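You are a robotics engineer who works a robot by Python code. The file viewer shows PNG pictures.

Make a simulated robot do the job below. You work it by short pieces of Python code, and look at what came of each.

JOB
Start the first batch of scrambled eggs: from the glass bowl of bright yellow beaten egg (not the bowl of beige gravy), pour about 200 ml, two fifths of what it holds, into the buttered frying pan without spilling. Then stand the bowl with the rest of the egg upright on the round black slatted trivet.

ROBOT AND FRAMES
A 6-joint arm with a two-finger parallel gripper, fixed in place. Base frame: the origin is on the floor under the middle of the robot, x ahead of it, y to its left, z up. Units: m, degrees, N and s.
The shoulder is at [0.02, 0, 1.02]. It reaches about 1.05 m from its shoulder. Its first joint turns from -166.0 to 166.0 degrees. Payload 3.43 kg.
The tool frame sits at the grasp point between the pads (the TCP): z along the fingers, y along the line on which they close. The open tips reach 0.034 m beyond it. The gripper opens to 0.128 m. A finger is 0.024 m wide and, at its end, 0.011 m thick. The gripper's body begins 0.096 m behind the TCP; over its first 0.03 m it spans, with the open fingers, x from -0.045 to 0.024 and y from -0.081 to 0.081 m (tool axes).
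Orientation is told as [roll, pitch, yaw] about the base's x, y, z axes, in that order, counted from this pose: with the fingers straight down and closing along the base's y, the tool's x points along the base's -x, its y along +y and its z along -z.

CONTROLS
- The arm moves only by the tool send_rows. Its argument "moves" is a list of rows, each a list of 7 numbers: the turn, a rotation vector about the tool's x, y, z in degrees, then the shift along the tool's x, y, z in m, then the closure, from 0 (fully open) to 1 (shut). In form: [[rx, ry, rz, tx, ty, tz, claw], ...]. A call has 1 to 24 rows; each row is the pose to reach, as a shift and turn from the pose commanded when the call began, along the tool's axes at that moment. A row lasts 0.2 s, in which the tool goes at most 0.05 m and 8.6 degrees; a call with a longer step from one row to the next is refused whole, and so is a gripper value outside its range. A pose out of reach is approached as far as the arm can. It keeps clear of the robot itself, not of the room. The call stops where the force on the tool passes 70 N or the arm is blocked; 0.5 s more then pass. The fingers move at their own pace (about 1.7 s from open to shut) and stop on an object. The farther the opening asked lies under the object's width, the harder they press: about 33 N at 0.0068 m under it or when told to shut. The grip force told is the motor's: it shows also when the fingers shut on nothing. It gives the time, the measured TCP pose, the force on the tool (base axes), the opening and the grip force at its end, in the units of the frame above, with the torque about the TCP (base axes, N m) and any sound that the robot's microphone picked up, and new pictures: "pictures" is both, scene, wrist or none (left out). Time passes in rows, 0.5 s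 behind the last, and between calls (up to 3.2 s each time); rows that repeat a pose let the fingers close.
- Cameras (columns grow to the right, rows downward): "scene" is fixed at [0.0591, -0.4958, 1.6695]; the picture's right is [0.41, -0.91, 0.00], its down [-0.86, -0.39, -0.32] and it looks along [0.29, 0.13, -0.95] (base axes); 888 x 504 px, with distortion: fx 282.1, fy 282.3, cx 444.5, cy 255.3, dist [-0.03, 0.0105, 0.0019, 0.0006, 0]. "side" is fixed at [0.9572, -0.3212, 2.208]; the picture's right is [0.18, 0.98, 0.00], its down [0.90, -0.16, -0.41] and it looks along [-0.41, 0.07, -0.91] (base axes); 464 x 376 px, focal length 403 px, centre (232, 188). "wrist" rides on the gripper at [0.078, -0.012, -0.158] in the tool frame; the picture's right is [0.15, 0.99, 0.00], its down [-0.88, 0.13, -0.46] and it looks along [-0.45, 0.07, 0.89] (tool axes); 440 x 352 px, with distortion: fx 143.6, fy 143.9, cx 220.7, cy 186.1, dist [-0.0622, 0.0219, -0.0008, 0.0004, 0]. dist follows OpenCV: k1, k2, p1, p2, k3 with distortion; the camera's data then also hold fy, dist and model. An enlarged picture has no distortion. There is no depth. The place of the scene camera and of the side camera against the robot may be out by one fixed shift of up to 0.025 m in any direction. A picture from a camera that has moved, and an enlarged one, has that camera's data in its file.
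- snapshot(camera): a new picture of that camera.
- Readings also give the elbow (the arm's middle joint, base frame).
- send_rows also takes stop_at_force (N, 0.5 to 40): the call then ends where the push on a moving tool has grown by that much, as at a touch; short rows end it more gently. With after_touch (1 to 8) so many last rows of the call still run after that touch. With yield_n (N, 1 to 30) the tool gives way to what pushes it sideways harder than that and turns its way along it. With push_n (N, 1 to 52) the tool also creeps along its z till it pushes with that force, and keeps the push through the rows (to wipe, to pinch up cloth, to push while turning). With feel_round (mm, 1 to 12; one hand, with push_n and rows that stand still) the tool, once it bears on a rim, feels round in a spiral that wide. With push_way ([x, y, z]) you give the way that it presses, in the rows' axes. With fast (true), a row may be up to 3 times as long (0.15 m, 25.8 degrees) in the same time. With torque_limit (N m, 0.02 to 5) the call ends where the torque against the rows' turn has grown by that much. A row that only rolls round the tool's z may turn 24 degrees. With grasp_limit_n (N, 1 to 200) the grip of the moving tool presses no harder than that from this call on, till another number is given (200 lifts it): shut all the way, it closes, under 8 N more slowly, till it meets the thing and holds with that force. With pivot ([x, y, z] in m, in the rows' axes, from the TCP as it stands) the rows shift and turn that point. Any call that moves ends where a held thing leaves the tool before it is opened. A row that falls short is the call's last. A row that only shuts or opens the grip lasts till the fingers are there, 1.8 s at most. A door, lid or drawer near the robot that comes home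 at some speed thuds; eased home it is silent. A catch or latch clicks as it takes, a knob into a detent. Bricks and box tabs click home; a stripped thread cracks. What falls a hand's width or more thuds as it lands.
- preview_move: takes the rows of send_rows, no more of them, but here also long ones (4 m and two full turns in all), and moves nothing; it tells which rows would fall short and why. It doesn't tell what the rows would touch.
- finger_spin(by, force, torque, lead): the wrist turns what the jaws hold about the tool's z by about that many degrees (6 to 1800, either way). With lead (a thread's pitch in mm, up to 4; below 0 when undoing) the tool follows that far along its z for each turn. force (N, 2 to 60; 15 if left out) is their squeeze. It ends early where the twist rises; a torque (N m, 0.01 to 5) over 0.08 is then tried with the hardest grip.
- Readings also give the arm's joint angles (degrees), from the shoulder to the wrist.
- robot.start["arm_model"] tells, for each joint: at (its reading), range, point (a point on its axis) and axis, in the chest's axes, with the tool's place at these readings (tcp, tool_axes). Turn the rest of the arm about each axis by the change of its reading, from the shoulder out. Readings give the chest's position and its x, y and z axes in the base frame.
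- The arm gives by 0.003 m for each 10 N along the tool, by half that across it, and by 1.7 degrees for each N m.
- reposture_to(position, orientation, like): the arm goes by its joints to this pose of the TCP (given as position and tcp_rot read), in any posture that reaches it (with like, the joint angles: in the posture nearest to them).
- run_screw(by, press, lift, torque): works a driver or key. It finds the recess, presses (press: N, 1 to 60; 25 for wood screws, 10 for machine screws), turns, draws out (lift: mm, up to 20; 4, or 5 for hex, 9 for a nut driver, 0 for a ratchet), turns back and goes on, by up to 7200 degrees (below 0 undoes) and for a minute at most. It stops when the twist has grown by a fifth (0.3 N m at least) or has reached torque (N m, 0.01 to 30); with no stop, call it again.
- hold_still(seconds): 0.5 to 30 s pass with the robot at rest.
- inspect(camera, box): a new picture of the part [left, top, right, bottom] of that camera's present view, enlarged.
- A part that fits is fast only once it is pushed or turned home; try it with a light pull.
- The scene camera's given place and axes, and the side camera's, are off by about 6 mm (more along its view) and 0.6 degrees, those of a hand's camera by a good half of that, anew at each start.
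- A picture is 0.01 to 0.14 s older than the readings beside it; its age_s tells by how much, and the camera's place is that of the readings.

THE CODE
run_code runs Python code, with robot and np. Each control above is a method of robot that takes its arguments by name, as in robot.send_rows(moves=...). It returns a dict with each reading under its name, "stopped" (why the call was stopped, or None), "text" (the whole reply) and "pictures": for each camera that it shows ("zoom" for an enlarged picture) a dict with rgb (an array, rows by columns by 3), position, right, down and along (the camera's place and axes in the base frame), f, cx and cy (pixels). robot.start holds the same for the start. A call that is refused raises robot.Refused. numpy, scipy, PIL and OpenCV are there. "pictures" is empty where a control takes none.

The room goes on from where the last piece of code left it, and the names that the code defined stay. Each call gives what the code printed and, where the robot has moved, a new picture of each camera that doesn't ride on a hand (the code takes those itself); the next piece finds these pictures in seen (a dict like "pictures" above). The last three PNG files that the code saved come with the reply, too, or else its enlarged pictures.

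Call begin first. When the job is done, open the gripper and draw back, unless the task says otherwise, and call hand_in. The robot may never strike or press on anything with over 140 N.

Request:
begin()

```text
The code runs in /workdir/runs/start0.
time: 0.0
position: [0.3793, -0.0176, 1.2939]
tcp_rot: [0.0, -0.1, 0.0]
contact_force: [-0.6, 0.1, 0.9]
moment: [0.01, 0.02, 0.02]
finger_gap: 0.128
grasp_force: 0.0
joint angles: [2.7, -9.3, 0.0, 86.8, 0.0, 102.4, -2.8]
elbow: [-0.0051, 0.0015, 1.4182]
chest position: [0.0, 0.0005, 1.018]
chest axes: [[1.0, 0.0, -0.0002], [0.0, 1.0, 0.0], [0.0002, 0.0, 1.0]]
at 0 s; pictures: scene, side
```

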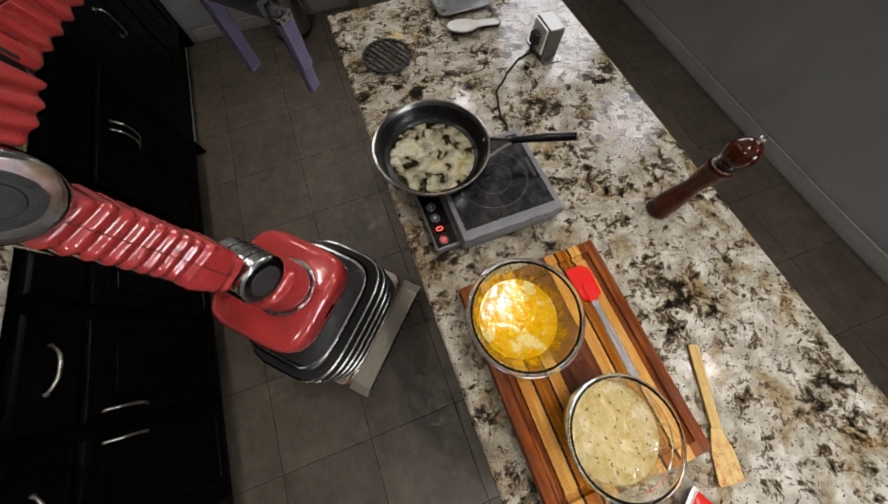

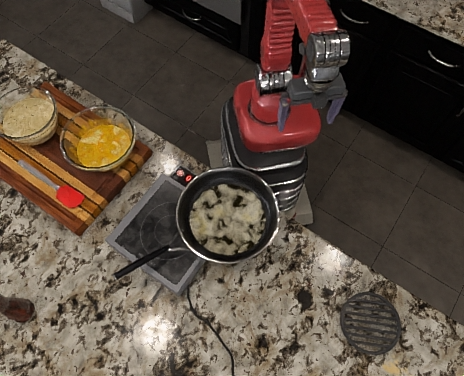

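```python
import numpy as np, cv2
from PIL import Image
s=robot.start
for k,v in s.items():
    if k!='pictures': print(k, v)
for k,v in s['pictures'].items():
    print(k,{a:b for a,b in v.items() if a!='rgb'})
r=robot.inspect(camera='scene',box=[440,230,640,400])
z=r['pictures']['zoom']; print({a:b for a,b in z.items() if a!='rgb'}, z['rgb'].shape)
r=robot.inspect(camera='scene',box=[340,20,600,270])
r=robot.inspect(camera='side',box=[0,70,200,250])
```

```text
stopped None
text time: 0.0
position: [0.3793, -0.0176, 1.2939]
tcp_rot: [0.0, -0.1, 0.0]
contact_force: [-0.6, 0.1, 0.9]
moment: [0.01, 0.02, 0.02]
finger_gap: 0.128
grasp_force: 0.0
joint angles: [2.7, -9.3, 0.0, 86.8, 0.0, 102.4, -2.8]
elbow: [-0.0051, 0.0015, 1.4182]
chest position: [0.0, 0.0005, 1.018]
chest axes: [[1.0, 0.0, -0.0002], [0.0, 1.0, 0.0], [0.0002, 0.0, 1.0]]
time 0.0
position [0.3793, -0.0176, 1.2939]
tcp_rot [0.0, -0.1, 0.0]
contact_force [-0.6, 0.1, 0.9]
moment [0.01, 0.02, 0.02]
finger_gap 0.128
grasp_force 0.0
joint angles [2.7, -9.3, 0.0, 86.8, 0.0, 102.4, -2.8]
elbow [-0.0051, 0.0015, 1.4182]
chest position [0.0, 0.0005, 1.018]
chest axes [[1.0, 0.0, -0.0002], [0.0, 1.0, 0.0], [0.0002, 0.0, 1.0]]
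arm_model {'at': [2.75, -9.31, 0.0, 86.82, 0.03, 102.41, -2.75], 'range': [[-164.0, 164.0], [-84.0, 118.0], [0.0, 0.0], [2.0, 147.0], [-164.0, 164.0], [-115.0, 115.0], [-172.0, 172.0]], 'point': [[0.0199, 0.0, -0.1735], [0.0198, 0.0, 0.0015], [0.0005, 0.0009, 0.1194], [-0.0051, 0.0012, 0.4011], [0.1115, -0.0044, 0.468], [0.3778, -0.0172, 0.5271], [0.378, -0.0172, 0.4571]], 'axis': [[0.0002, 0.0, -1.0], [0.0479, 0.9989, 0.0], [0.0, 0.0, 0.0], [0.0479, 0.9989, 0.0], [0.9752, -0.0468, 0.2165], [0.0478, 0.9989, 0.0006], [0.0016, 0.0005, -1.0]], 'slides': [False, False, False, False, False, False, False], 'tcp': [0.3782, -0.0171, 0.2761], 'tool_axes': [[-1.0, -0.0002, -0.0016], [-0.0002, 1.0, 0.0005], [0.0016, 0.0005, -1.0]]}
scene {'position': array([ 0.0591, -0.4958,  1.6695]), 'right': array([ 0.413 , -0.9107,  0.    ]), 'down': array([-0.8617, -0.3908, -0.3237]), 'along': array([ 0.2948,  0.1337, -0.9461]), 'f': 282.1, 'cx': 444.5, 'cy': 255.3, 'fy': 282.3, 'dist': array([-0.03  ,  0.0105,  0.0019,  0.0006,  0.    ]), 'model': 'radial', 'age_s': 0.029}
wrist {'position': array([ 0.3  , -0.028,  1.451]), 'right': array([-1.457e-01,  9.893e-01,  9.000e-04]), 'down': array([0.8803, 0.1292, 0.4565]), 'along': array([ 0.4515,  0.0673, -0.8897]), 'f': 143.6, 'cx': 220.7, 'cy': 186.1, 'fy': 143.9, 'dist': array([-0.0622,  0.0219, -0.0008,  0.0004,  0.    ]), 'model': 'radial', 'age_s': 0.033}
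side {'position': array([ 0.9572, -0.3212,  2.208 ]), 'right': array([0.1799, 0.9837, 0.    ]), 'down': array([ 0.8953, -0.1638, -0.4142]), 'along': array([-0.4075,  0.0745, -0.9102]), 'f': 403.2, 'cx': 232.0, 'cy': 188.0, 'age_s': 0.018}
{'position': array([ 0.0591, -0.4958,  1.6695]), 'right': array([ 0.413 , -0.9107,  0.    ]), 'down': array([-0.8617, -0.3908, -0.3237]), 'along': array([ 0.2948,  0.1337, -0.9461]), 'f': 827.0, 'cx': 160.2, 'cy': 75.8, 'age_s': 0.029} (505, 888, 3)
at 0 s; pictures: 002_zoom.png, 003_zoom.png, 004_zoom.png
```

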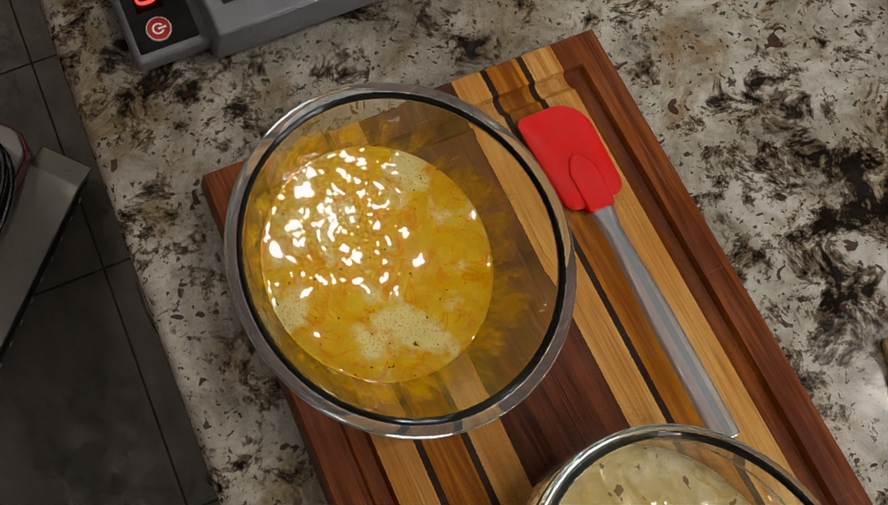

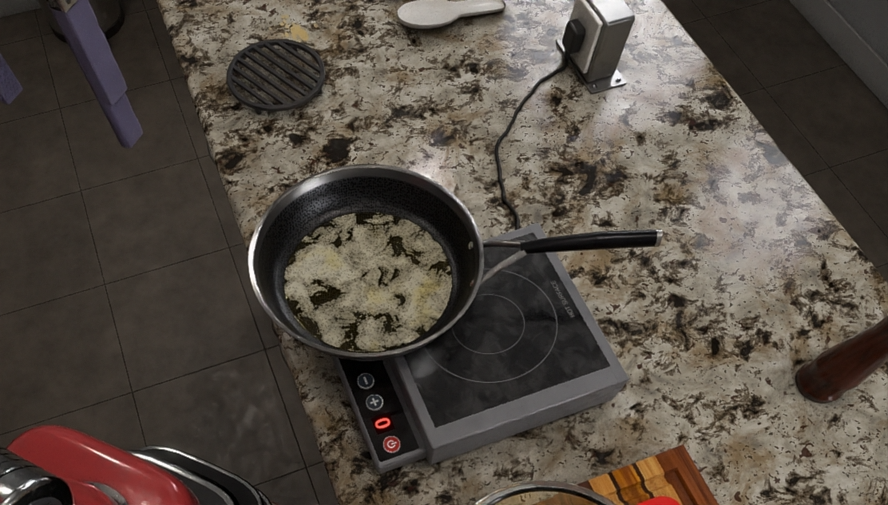

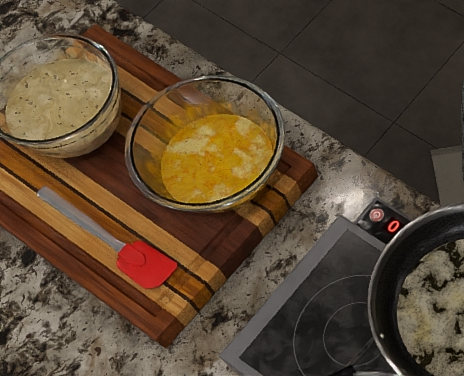

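```python
from scipy.spatial.transform import Rotation as Rot
from scipy.optimize import least_squares
def camR(c): return np.array([c['right'],c['down'],c['along']],float)
def K(c): return np.array([[c['f'],0,c['cx']],[0,c.get('fy',c['f']),c['cy']],[0,0,1.]])
def D(c): return np.array(c.get('dist',np.zeros(5)),float)
def ray(c,u,v):
    p=cv2.undistortPointsIter(np.array([[[u,v]]],float),K(c),D(c),None,None,(3,100,1e-9))[0,0]
    d=camR(c).T@np.array([p[0],p[1],1.]); return np.array(c['position'],float),d/np.linalg.norm(d)
def proj(c,P):
    P=np.atleast_2d(np.array(P,float)); q=(P-np.array(c['position']))@camR(c).T
    return cv2.projectPoints(q,np.zeros(3),np.zeros(3),K(c),D(c))[0][:,0]
def onz(c,u,v,z):
    o,d=ray(c,u,v); return o+d*(z-o[2])/d[2]
def tri(obs):
    A=np.zeros((3,3));b=np.zeros(3);rs=[ray(*o) for o in obs]
    for o,d in rs:
        M=np.eye(3)-np.outer(d,d);A+=M;b+=M@o
    P=np.linalg.solve(A,b)
    return P,[np.linalg.norm(np.cross(P-o,d)) for o,d in rs]
def save(im,name,sc=1):
    if sc!=1: im=cv2.resize(im,None,fx=sc,fy=sc,interpolation=cv2.INTER_CUBIC)
    Image.fromarray(im).save(name)
np.set_printoptions(precision=4,suppress=True)
S0=s['pictures']
save(S0['wrist']['rgb'],'w.png',2.5)
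save(S0['side']['rgb'],'sd.png',2.5)
save(S0['scene']['rgb'],'sc.png',1.6)
```

```text
at 0 s; pictures: w.png, sd.png, sc.png
```

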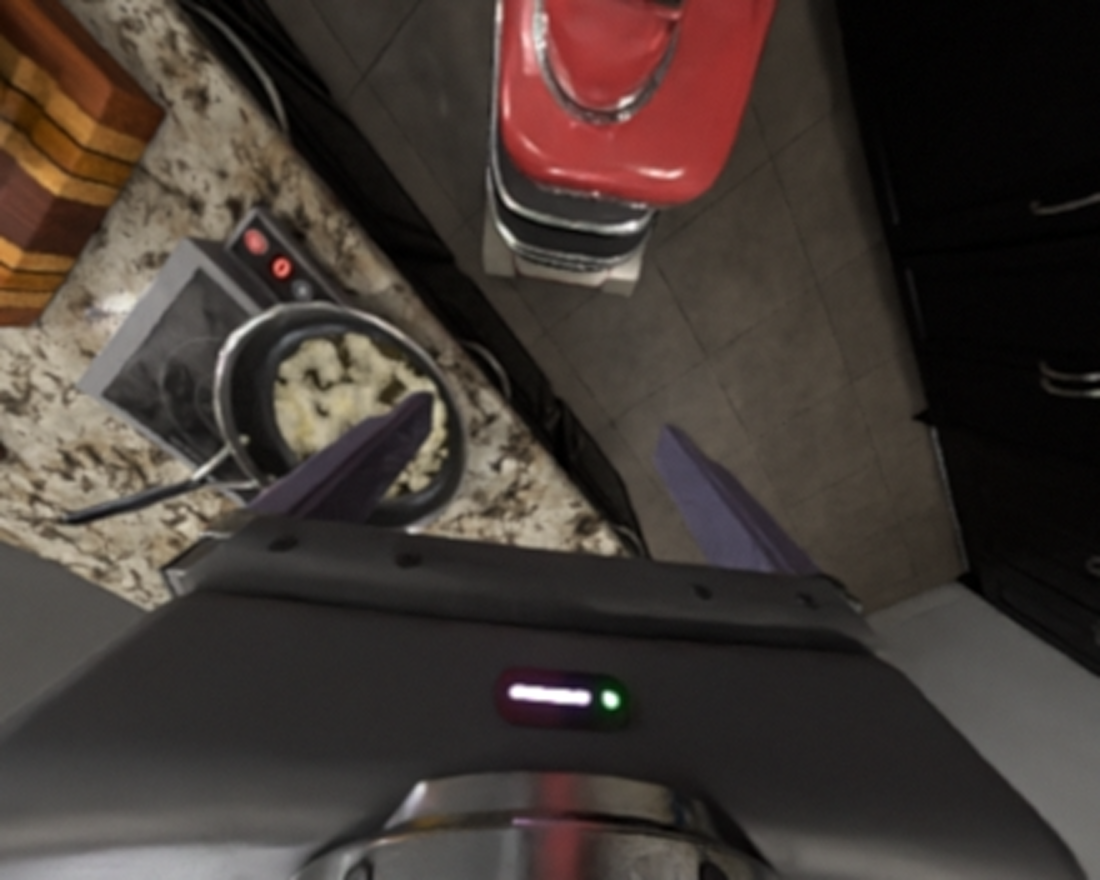

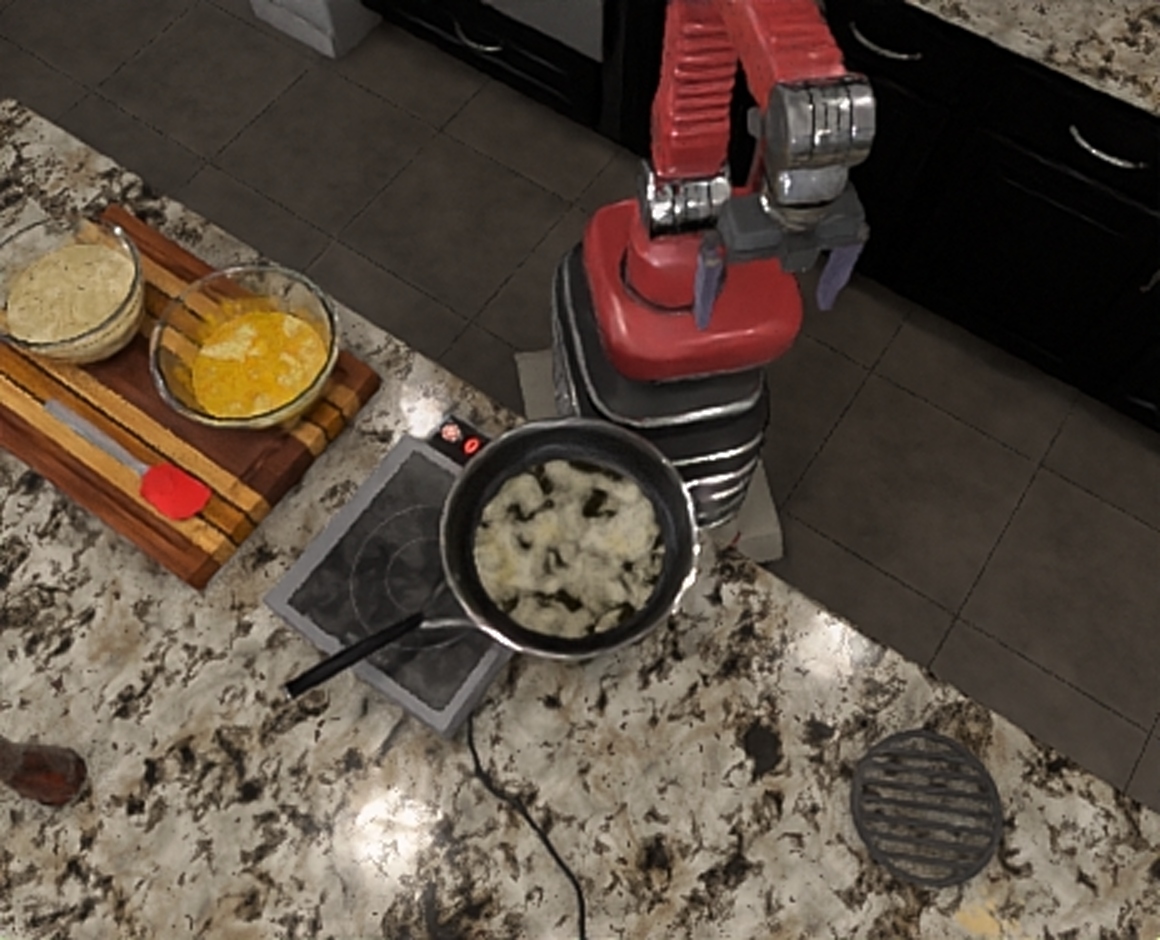

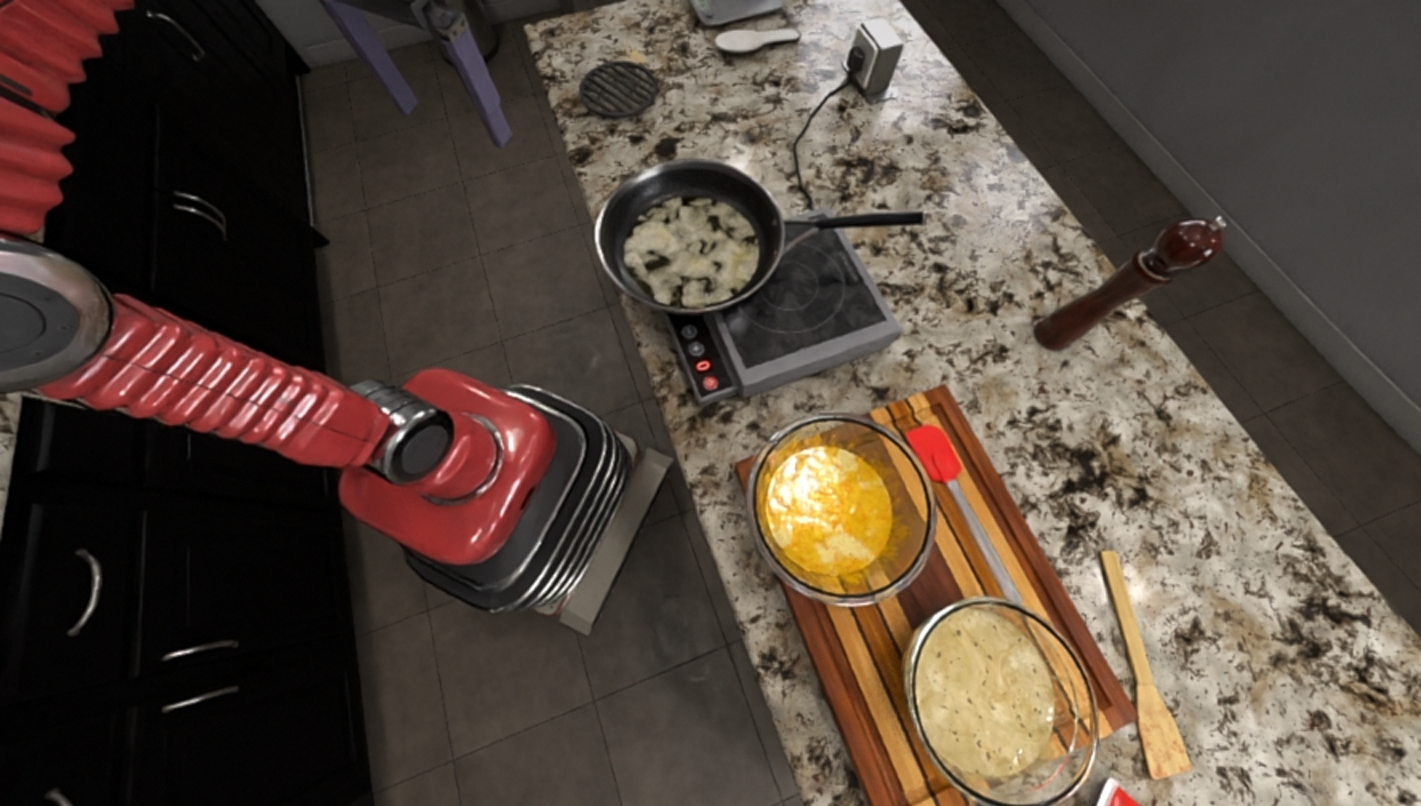

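```python
sc,sd,wr=S0['scene'],S0['side'],S0['wrist']
def U(c,u,v,k): return (c,(u+.5)/k-.5,(v+.5)/k-.5)
F={'power':[(710,383),(451,432),(256,241)],'zero':[(703,366),(472,446),(281,267)],'handle':[(922,218),(289,690),(62,521)],
'boardc':[(946,386),(200,585),None],'boardc2':[(735,464),(381,377),(165,112)],'trivet':[(619,89),(927,808),None],'hobc':[(899,326),(265,600),(78,385)],
'spat':[(930,452),(175,490),None],'ytspot':[(637,56),(980,918),None],'tipR':[(503,143),(703,326),None],'tipL':[(408,109),(824,308),None]}
for k,(a,b,c) in F.items():
    obs=[U(sc,*a,1.6),U(sd,*b,2.5)]
    print(k,*tri(obs))
    if c: print('    ',*tri([obs[0],U(wr,*c,2.5)]),*tri([obs[1],U(wr,*c,2.5)]))
def fitcirc(obs,x0):
    def res(x):
        out=[]
        for c,u,v in obs:
            p=onz(c,u,v,x[2]); out.append(np.hypot(*(p[:2]-x[:2]))-x[3])
        return out
    r=least_squares(res,x0); return r.x,np.abs(r.fun).max()
pan=[U(sc,*p,1.6) for p in [(595,232),(690,159),(785,232),(690,314),(620,181),(765,190),(762,285),(620,287)]]+[U(sd,*p,2.5) for p in [(440,540),(570,419),(699,540),(570,660),(478,455),(660,455),(660,626),(478,624)]]
print('pan',fitcirc(pan,[.5,-.2,1,.13]))
bowl=[U(sc,*p,1.6) for p in [(747,505),(835,413),(937,515),(850,606),(775,438),(905,445),(912,575),(778,575)]]+[U(sd,*p,2.5) for p in [(150,350),(250,265),(339,340),(240,428)]]
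print('bowl',fitcirc(bowl,[.2,-.7,1,.1]))
egg=[U(sc,*p,1.6) for p in [(765,505),(825,446),(892,512),(832,574)]]+[U(sd,*p,2.5) for p in [(192,370),(260,311),(328,355),(255,417)]]
print('egg',fitcirc(egg,[.2,-.7,1,.1]))
tv=[U(sc,*p,1.6) for p in [(580,90),(620,61),(659,87),(617,118)]]+[U(sd,*p,2.5) for p in [(851,800),(922,730),(1002,815),(933,886)]]
print('trivet',fitcirc(tv,[.7,.3,1,.1]))
```

```text
power [ 0.3158 -0.3807  0.9767] [np.float64(0.0037451877031543478), np.float64(0.003745187703154331)]
     [ 0.307  -0.3758  0.9813] [np.float64(0.006398753876372742), np.float64(0.006398753876372784)] [ 0.3036 -0.3872  0.9571] [np.float64(0.003234510776288956), np.float64(0.0032345107762889627)]
zero [ 0.3403 -0.356   0.973 ] [np.float64(0.003215091315691964), np.float64(0.0032150913156920244)]
     [ 0.3303 -0.3524  0.9802] [np.float64(0.0063514982572843185), np.float64(0.006351498257284232)] [ 0.3288 -0.3622  0.9555] [np.float64(0.004209585652326469), np.float64(0.004209585652326655)]
handle [ 0.6642 -0.5897  1.1013] [np.float64(0.003448320879437089), np.float64(0.003448320879437001)]
     [ 0.642  -0.5835  1.1114] [np.float64(0.00710777194540799), np.float64(0.0071077719454082)] [ 0.6557 -0.601   1.0899] [np.float64(0.007043600070864778), np.float64(0.007043600070864831)]
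boardc [ 0.4741 -0.7329  0.9732] [np.float64(0.0042950472629005275), np.float64(0.004295047262900648)]
boardc2 [ 0.2091 -0.4695  0.9696] [np.float64(0.0011269893921484165), np.float64(0.0011269893921483061)]
     [ 0.2051 -0.4641  0.9497] [np.float64(0.00871608600374104), np.float64(0.008716086003741014)] [ 0.1923 -0.4733  0.9362] [np.float64(0.0029592276776726255), np.float64(0.002959227677672444)]
trivet [0.9001 0.1129 0.9473] [np.float64(0.004317236914661074), np.float64(0.0043172369146609576)]
hobc [ 0.5244 -0.631   1.0132] [np.float64(0.005838278739925733), np.float64(0.0058382787399256725)]
     [ 0.5092 -0.6217  1.0125] [np.float64(0.011929443548235497), np.float64(0.011929443548235285)] [ 0.5112 -0.6466  0.983 ] [np.float64(0.002455456659513041), np.float64(0.00245545665951296)]
spat [ 0.3461 -0.7433  0.9933] [np.float64(0.006926064478796727), np.float64(0.006926064478796883)]
ytspot [1.0269 0.1359 0.9393] [np.float64(0.0031887302105224184), np.float64(0.003188730210522534)]
tipR [ 0.3873 -0.0779  1.27  ] [np.float64(0.004067440507430171), np.float64(0.004067440507430241)]
tipL [0.3873 0.0599 1.2707] [np.float64(0.005669409849918382), np.float64(0.005669409849918379)]
pan (array([ 0.5214, -0.2507,  1.0601,  0.1572]), np.float64(0.009319677032123636))
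bowl (array([ 0.1946, -0.6208,  1.0816,  0.1218]), np.float64(0.006244874762181746))
egg (array([ 0.1941, -0.6175,  1.0305,  0.0877]), np.float64(0.00720759156110358))
trivet (array([-1.0463,  3.1796,  1.7974,  3.9031]), np.float64(0.020858662515558457))
at 0 s; pictures: none, as the robot has not moved
```

```python
from scipy.spatial.transform import Slerp
R0=np.diag([-1.,1,-1])
def Rrpy(a): return Rot.from_euler('xyz',a,degrees=True).as_matrix()@R0
def rpyR(R): return Rot.from_matrix(R@R0.T).as_euler('xyz',degrees=True)
def Rv(v): return Rot.from_rotvec(np.radians(np.array(v,float))).as_matrix()
class St: pass
st=St(); st.p=np.array(s['position']); st.R=Rrpy(s['tcp_rot']); st.claw=0.; st.last=s
def rows_for(poses,claw=None):
    out=[]
    for i,(p,R) in enumerate(poses):
        rv=np.degrees(Rot.from_matrix(st.R.T@R).as_rotvec()); t=st.R.T@(np.array(p)-st.p)
        out.append([float(x) for x in (*rv,*t,st.claw if claw is None else claw)])
    return out
def show(r): print({k:r.get(k) for k in ['time','position','tcp_rot','contact_force','moment','finger_gap','grasp_force','joint angles','stopped']})
def run(poses,claw=None,pictures=None,quiet=False,**kw):
    for i in range(0,len(poses),24):
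        ch=poses[i:i+24]
        a=dict(kw)
        if pictures and i+24>=len(poses): a['pictures']=pictures
        r=robot.send_rows(moves=rows_for(ch,claw),**a); st.last=r
        if claw is not None: st.claw=claw
        if r['stopped']:
            print('STOP',r['text']); st.p=np.array(r['position']); st.R=Rrpy(r['tcp_rot']); return r
        st.p=np.array(ch[-1][0],float); st.R=ch[-1][1]
        if 'sound' in r['text'].lower() or 'short' in r['text'].lower(): print(r['text'])
    if not quiet: show(r)
    return r
def ease(n):
    t=np.arange(1,n+1)/n; return t*t*t*(10-15*t+6*t*t)
def line(p,R,n=None,v=.03,w=6,p0=None,Rs=None):
    p0=st.p if p0 is None else p0; Rs=st.R if Rs is None else Rs
    p=np.array(p,float); rv=Rot.from_matrix(R@Rs.T).as_rotvec()
    if n is None: n=int(max(2,np.ceil(1.9*max(np.linalg.norm(p-p0)/v,np.degrees(np.linalg.norm(rv))/w))))
    return [(p0+(p-p0)*t,Rot.from_rotvec(rv*t).as_matrix()@Rs) for t in ease(n)]
def go(p,R=None,n=None,v=.04,w=7.5,**kw): return run(line(p,st.R if R is None else R,n,v,w),**kw)
am=s['arm_model']; CH=np.array(s['chest position'])
def fk(q,allp=False):
    T=np.eye(4); pts=[]
    for i in range(7):
        a=np.array(am['axis'][i]); p=np.array(am['point'][i])
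        pts.append((T@np.r_[p,1])[:3]+CH)
        if np.linalg.norm(a)<.5: continue
        Rr=Rv(a/np.linalg.norm(a)*(q[i]-am['at'][i])); M=np.eye(4); M[:3,:3]=Rr; M[:3,3]=p-Rr@p; T=T@M
    P=(T@np.r_[am['tcp'],1])[:3]+CH; R=T[:3,:3]@np.array(am['tool_axes']).T
    return (P,R,pts) if allp else (P,R)
idx=[0,1,3,4,5,6]; RG=np.array(am['range'])
def ik(p,R,q0):
    def full(x): q=np.zeros(7); q[idx]=x; return q
    def res(x):
        P,Rr=fk(full(x)); return np.r_[P-p,.2*Rot.from_matrix(Rr@R.T).as_rotvec()]
    r=least_squares(res,np.clip(np.array(q0,float)[idx],RG[idx,0]+.01,RG[idx,1]-.01),bounds=(RG[idx,0],RG[idx,1]))
    return full(r.x),np.linalg.norm(r.fun)
print(fk(s['joint angles']))
r=go([.50,-.33,1.30],Rrpy([0,0,-33]),pictures='wrist')
W=[r['pictures']['wrist']]
save(W[-1]['rgb'],'w.png',2.5)
print(fk(r['joint angles'])[0])
```

```text
(array([ 0.3783, -0.0164,  1.2942]), array([[-1.    , -0.0018,  0.0019],
       [-0.0018,  1.    , -0.    ],
       [-0.0019, -0.    , -1.    ]]))
{'time': 4.2, 'position': [0.4984, -0.3292, 1.3], 'tcp_rot': [-0.2, -0.2, -32.9], 'contact_force': [0.2, 0.5, 0.8], 'moment': [0.02, 0.01, -0.01], 'finger_gap': 0.128, 'grasp_force': 0.0, 'joint angles': [34.4, 30.0, 0.0, 34.7, -0.2, 115.1, -1.6], 'stopped': None}
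[ 0.4985 -0.3282  1.3013]
at 4 s; pictures: scene, side, w.png
```

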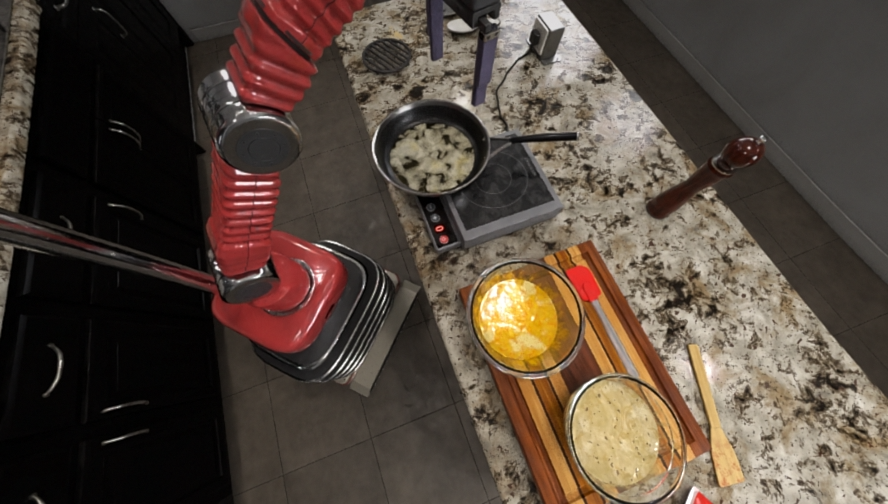

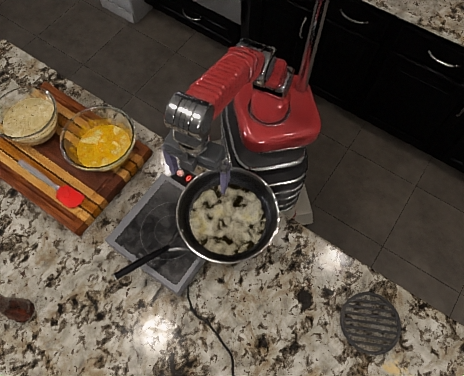

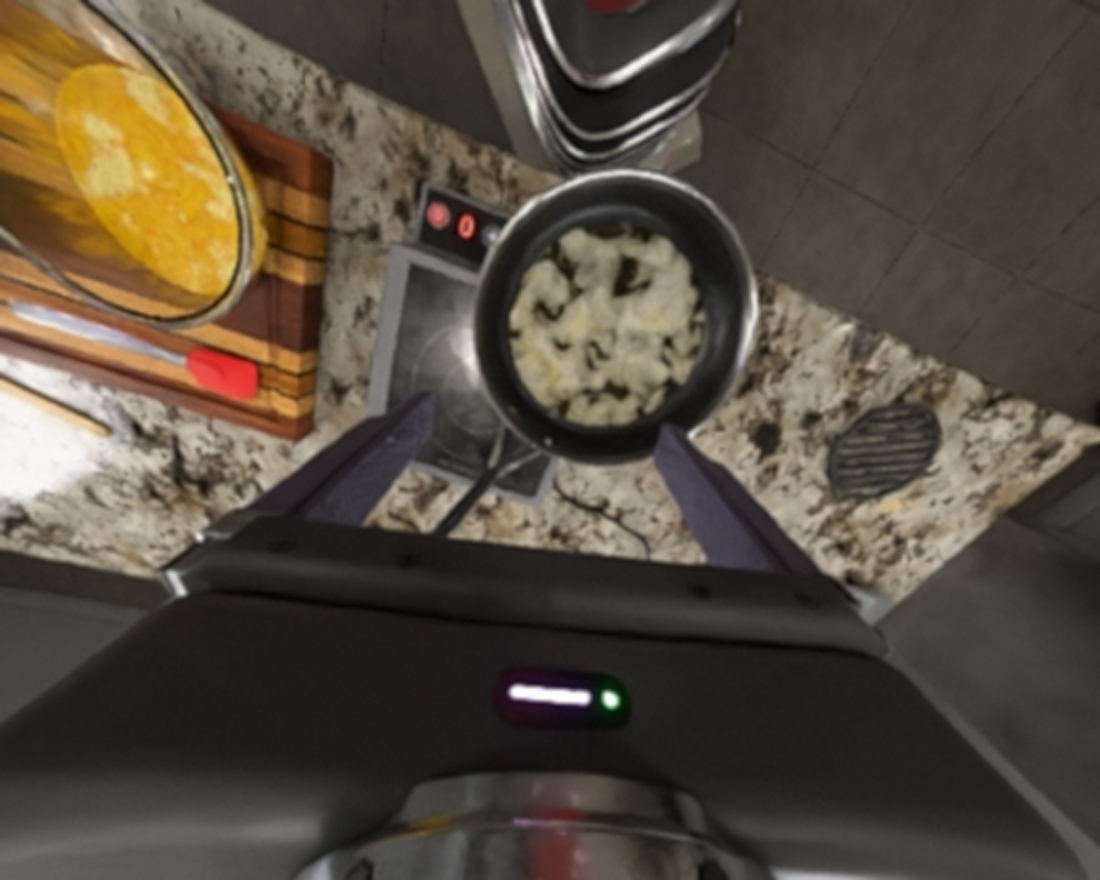

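```python
Z={}
def zoom(name,cam,box,k=1):
    z=robot.inspect(camera=cam,box=box)['pictures']['zoom']; Z[name]=z; save(z['rgb'],name+'.png',k); print(name,z['rgb'].shape,z['f'],z['cx'],z['cy']); return z
zoom('w1pan','wrist',[135,55,315,215],2)
zoom('w1bowl','wrist',[0,0,150,180],2)
zoom('sdpan','side',[90,150,300,310],2)
```

```text
w1pan (351, 440, 3) 303.0 210.7 288.1
w1bowl (351, 440, 3) 270.7 458.9 361.8
sdpan (376, 464, 3) 890.8 313.8 95.2
at 4 s; pictures: w1pan.png, w1bowl.png, sdpan.png
```

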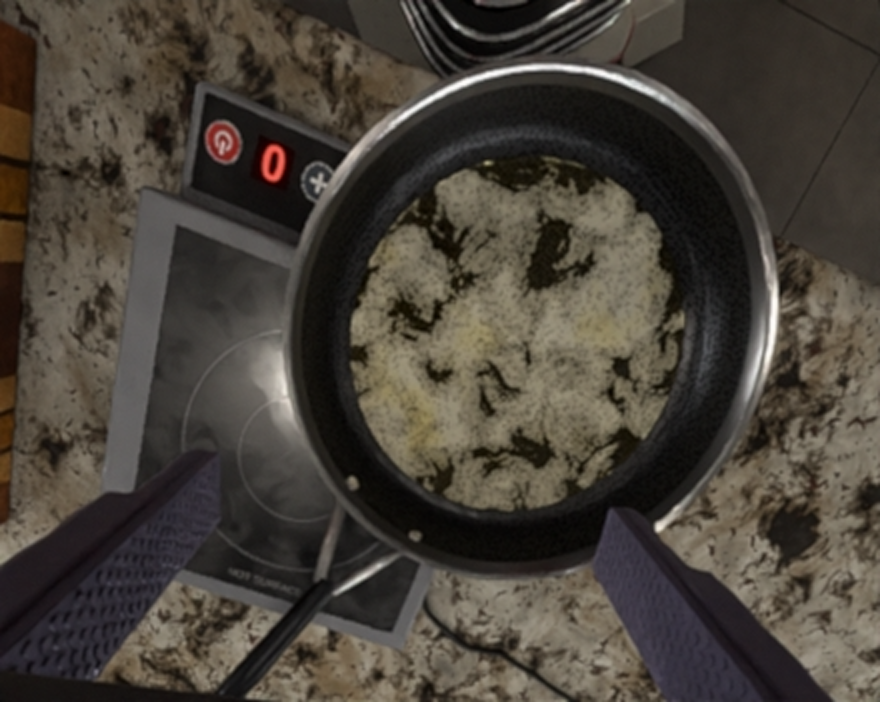

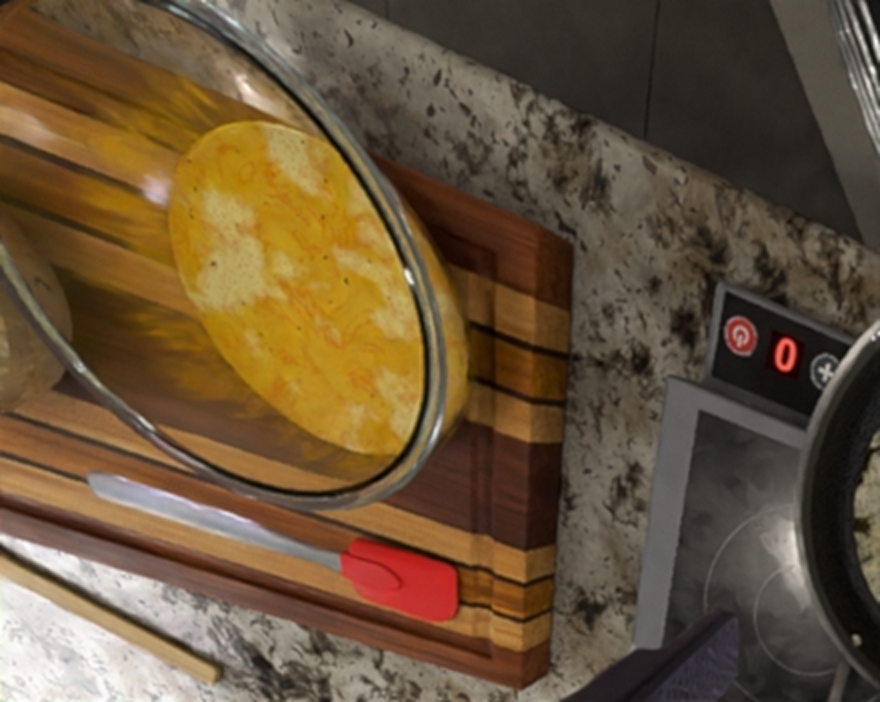

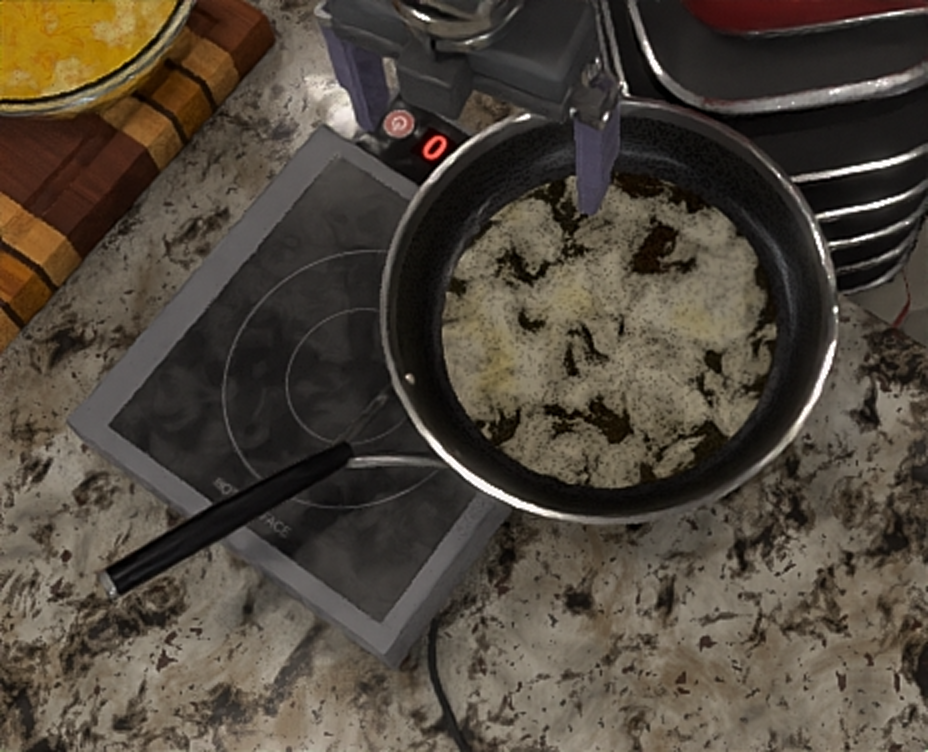

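```python
p=np.array([.74,.05,1.14]);R=Rrpy([0,-10,4])
print(ik(p,R,st.last['joint angles']))
go([.62,-.08,1.24],Rrpy([0,-8,-10]),quiet=True)
r=go(p,R,pictures='wrist'); W.append(r['pictures']['wrist']); save(W[-1]['rgb'],'w.png',2.5)
uv=proj(W[-1],[[.51,-.26,1.02],[.89,.105,.94]]);print(uv)
zoom('w2pan','wrist',[0,0,160,190],2)
u,v=uv[1]; zoom('w2tv','wrist',[int(u-60),int(v-48),int(u+60),int(v+48)],2)
```

```text
(array([-3.9273, 39.4276,  0.    , 44.0578,  0.0098, 86.5248, -0.0684]), np.float64(2.0899603728428867e-08))
{'time': 9.6, 'position': [0.7393, 0.0508, 1.1392], 'tcp_rot': [0.2, -9.8, 4.0], 'contact_force': [0.3, -0.5, 0.2], 'moment': [-0.01, 0.02, 0.02], 'finger_gap': 0.128, 'grasp_force': 0.0, 'joint angles': [-4.0, 39.3, 0.0, 44.1, 0.2, 86.7, -0.1], 'stopped': None}
[[-1543.3167 -1973.5729]
 [  228.9717   188.1834]]
w2pan (351, 440, 3) 256.2 434.4 343.1
w2tv (351, 440, 3) 516.1 192.8 167.9
at 10 s; pictures: scene, side, w.png, w2pan.png, w2tv.png
```

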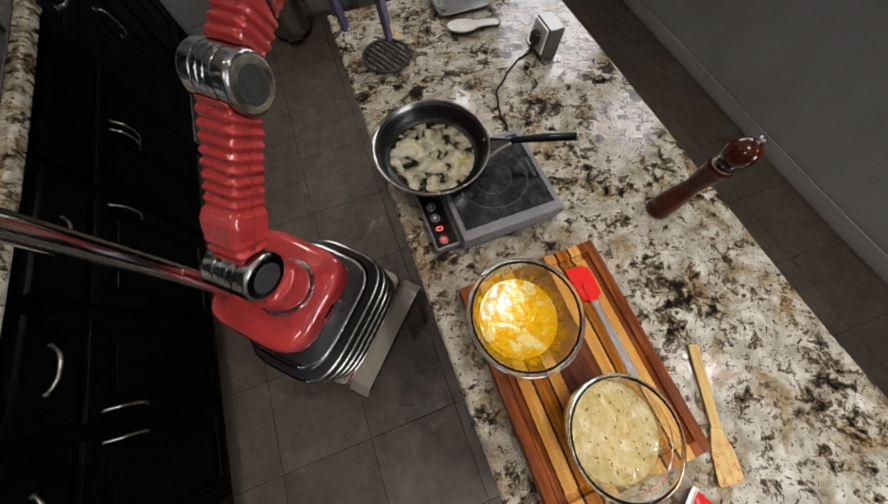

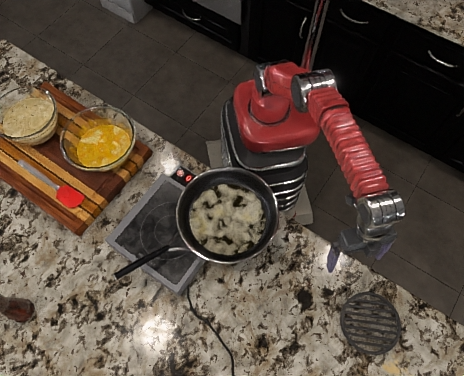

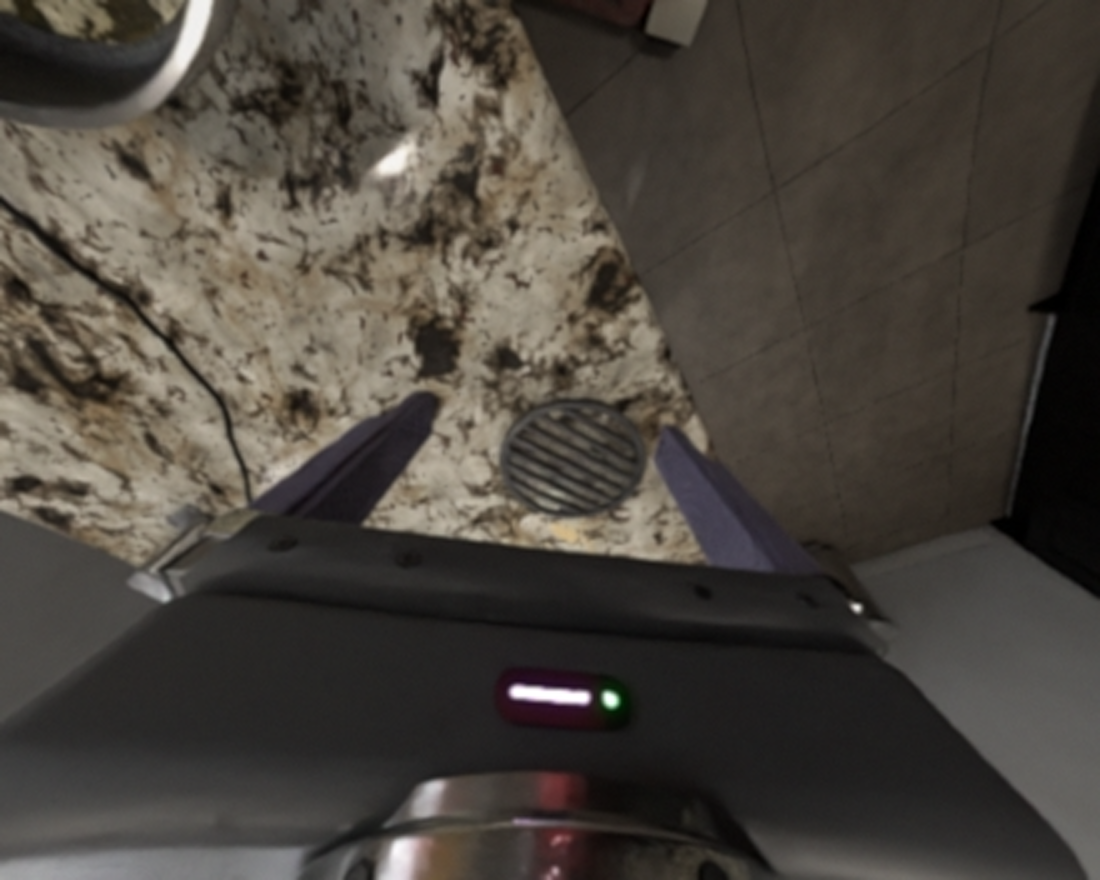

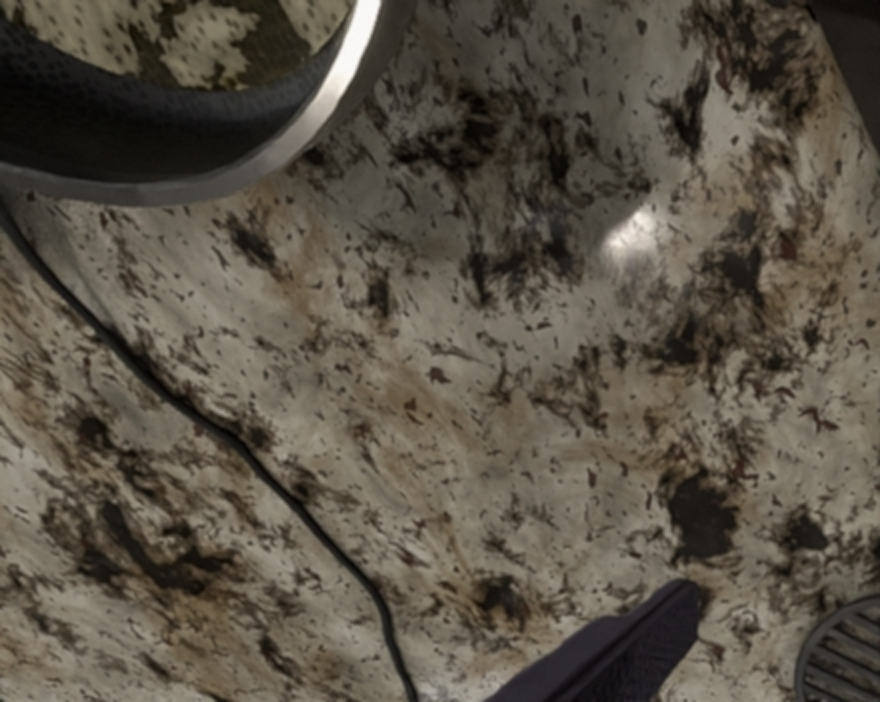

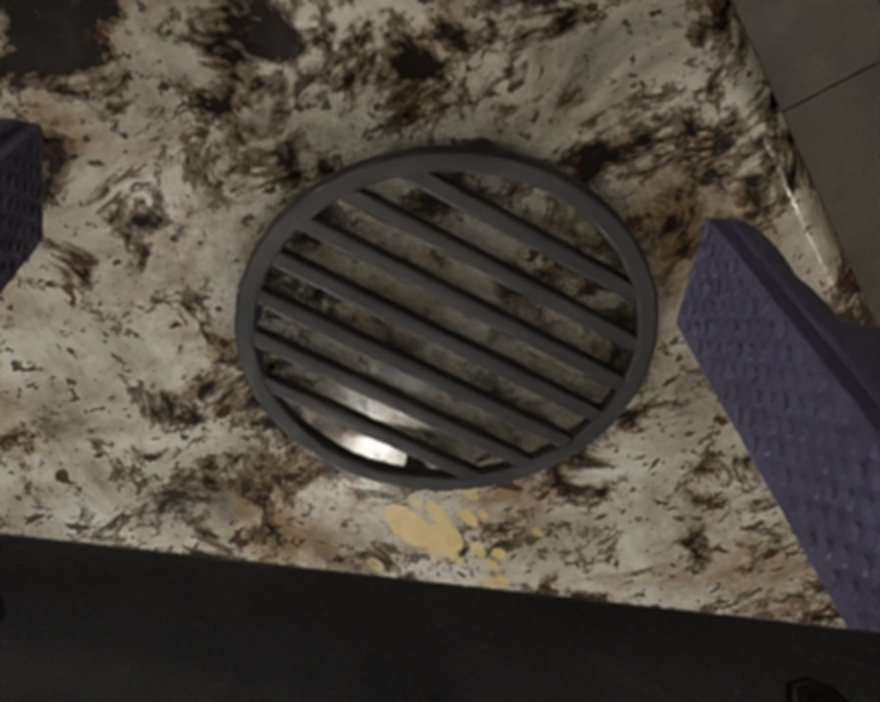

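```python
p=np.array([.80,.12,1.08]);R=Rrpy([0,-2,0])
print(ik(p,R,st.last['joint angles']))
r=go([.77,.13,1.07],Rrpy([0,-3,-5]),pictures='wrist'); W.append(r['pictures']['wrist'])
uv=proj(W[-1],[[.89,.105,.94]]);print(uv)
u,v=uv[0]; zoom('w3tv','wrist',[int(u-70),int(v-56),int(u+70),int(v+56)],2)
p=np.array([.70,.02,1.10]);R=Rrpy([0,-35,-115])
print(ik(p,R,st.last['joint angles']))
r=go(p,R,pictures='wrist'); W.append(r['pictures']['wrist']); save(W[-1]['rgb'],'w.png',2.5)
uv=proj(W[-1],[[.51,-.26,1.02]]);print(uv)
u,v=uv[0]; zoom('w4pan','wrist',[int(u-75),int(v-60),int(u+75),int(v+60)],2)
```

```text
(array([-8.8069, 62.0468,  0.    , 11.4462, -0.3213, 99.3638,  8.7267]), np.float64(0.02342757461157082))
{'time': 11.6, 'position': [0.7671, 0.1305, 1.0701], 'tcp_rot': [-0.1, -3.0, -5.0], 'contact_force': [0.1, -0.3, -0.2], 'moment': [0.01, -0.01, 0.02], 'finger_gap': 0.128, 'grasp_force': 0.0, 'joint angles': [-10.1, 61.2, 0.0, 13.2, -0.9, 102.6, 14.9], 'stopped': None}
[[207.8408 200.8977]]
w3tv (351, 440, 3) 437.8 264.0 130.9
(array([-11.6036,  55.8635,   0.    ,  26.1845, -31.2781, 115.    ,
       116.871 ]), np.float64(0.007962555356927881))
{'time': 18.1, 'position': [0.6966, 0.0229, 1.0965], 'tcp_rot': [0.2, -34.2, -112.0], 'contact_force': [1.1, -0.7, -0.3], 'moment': [-0.04, 0.0, 0.01], 'finger_gap': 0.128, 'grasp_force': 0.0, 'joint angles': [-11.8, 55.4, 0.0, 26.9, -31.1, 114.7, 114.8], 'stopped': None}
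[[192.0752 208.6498]]
w4pan (351, 440, 3) 404.5 305.4 110.3
at 18 s; pictures: scene, side, w3tv.png, w.png, w4pan.png
```

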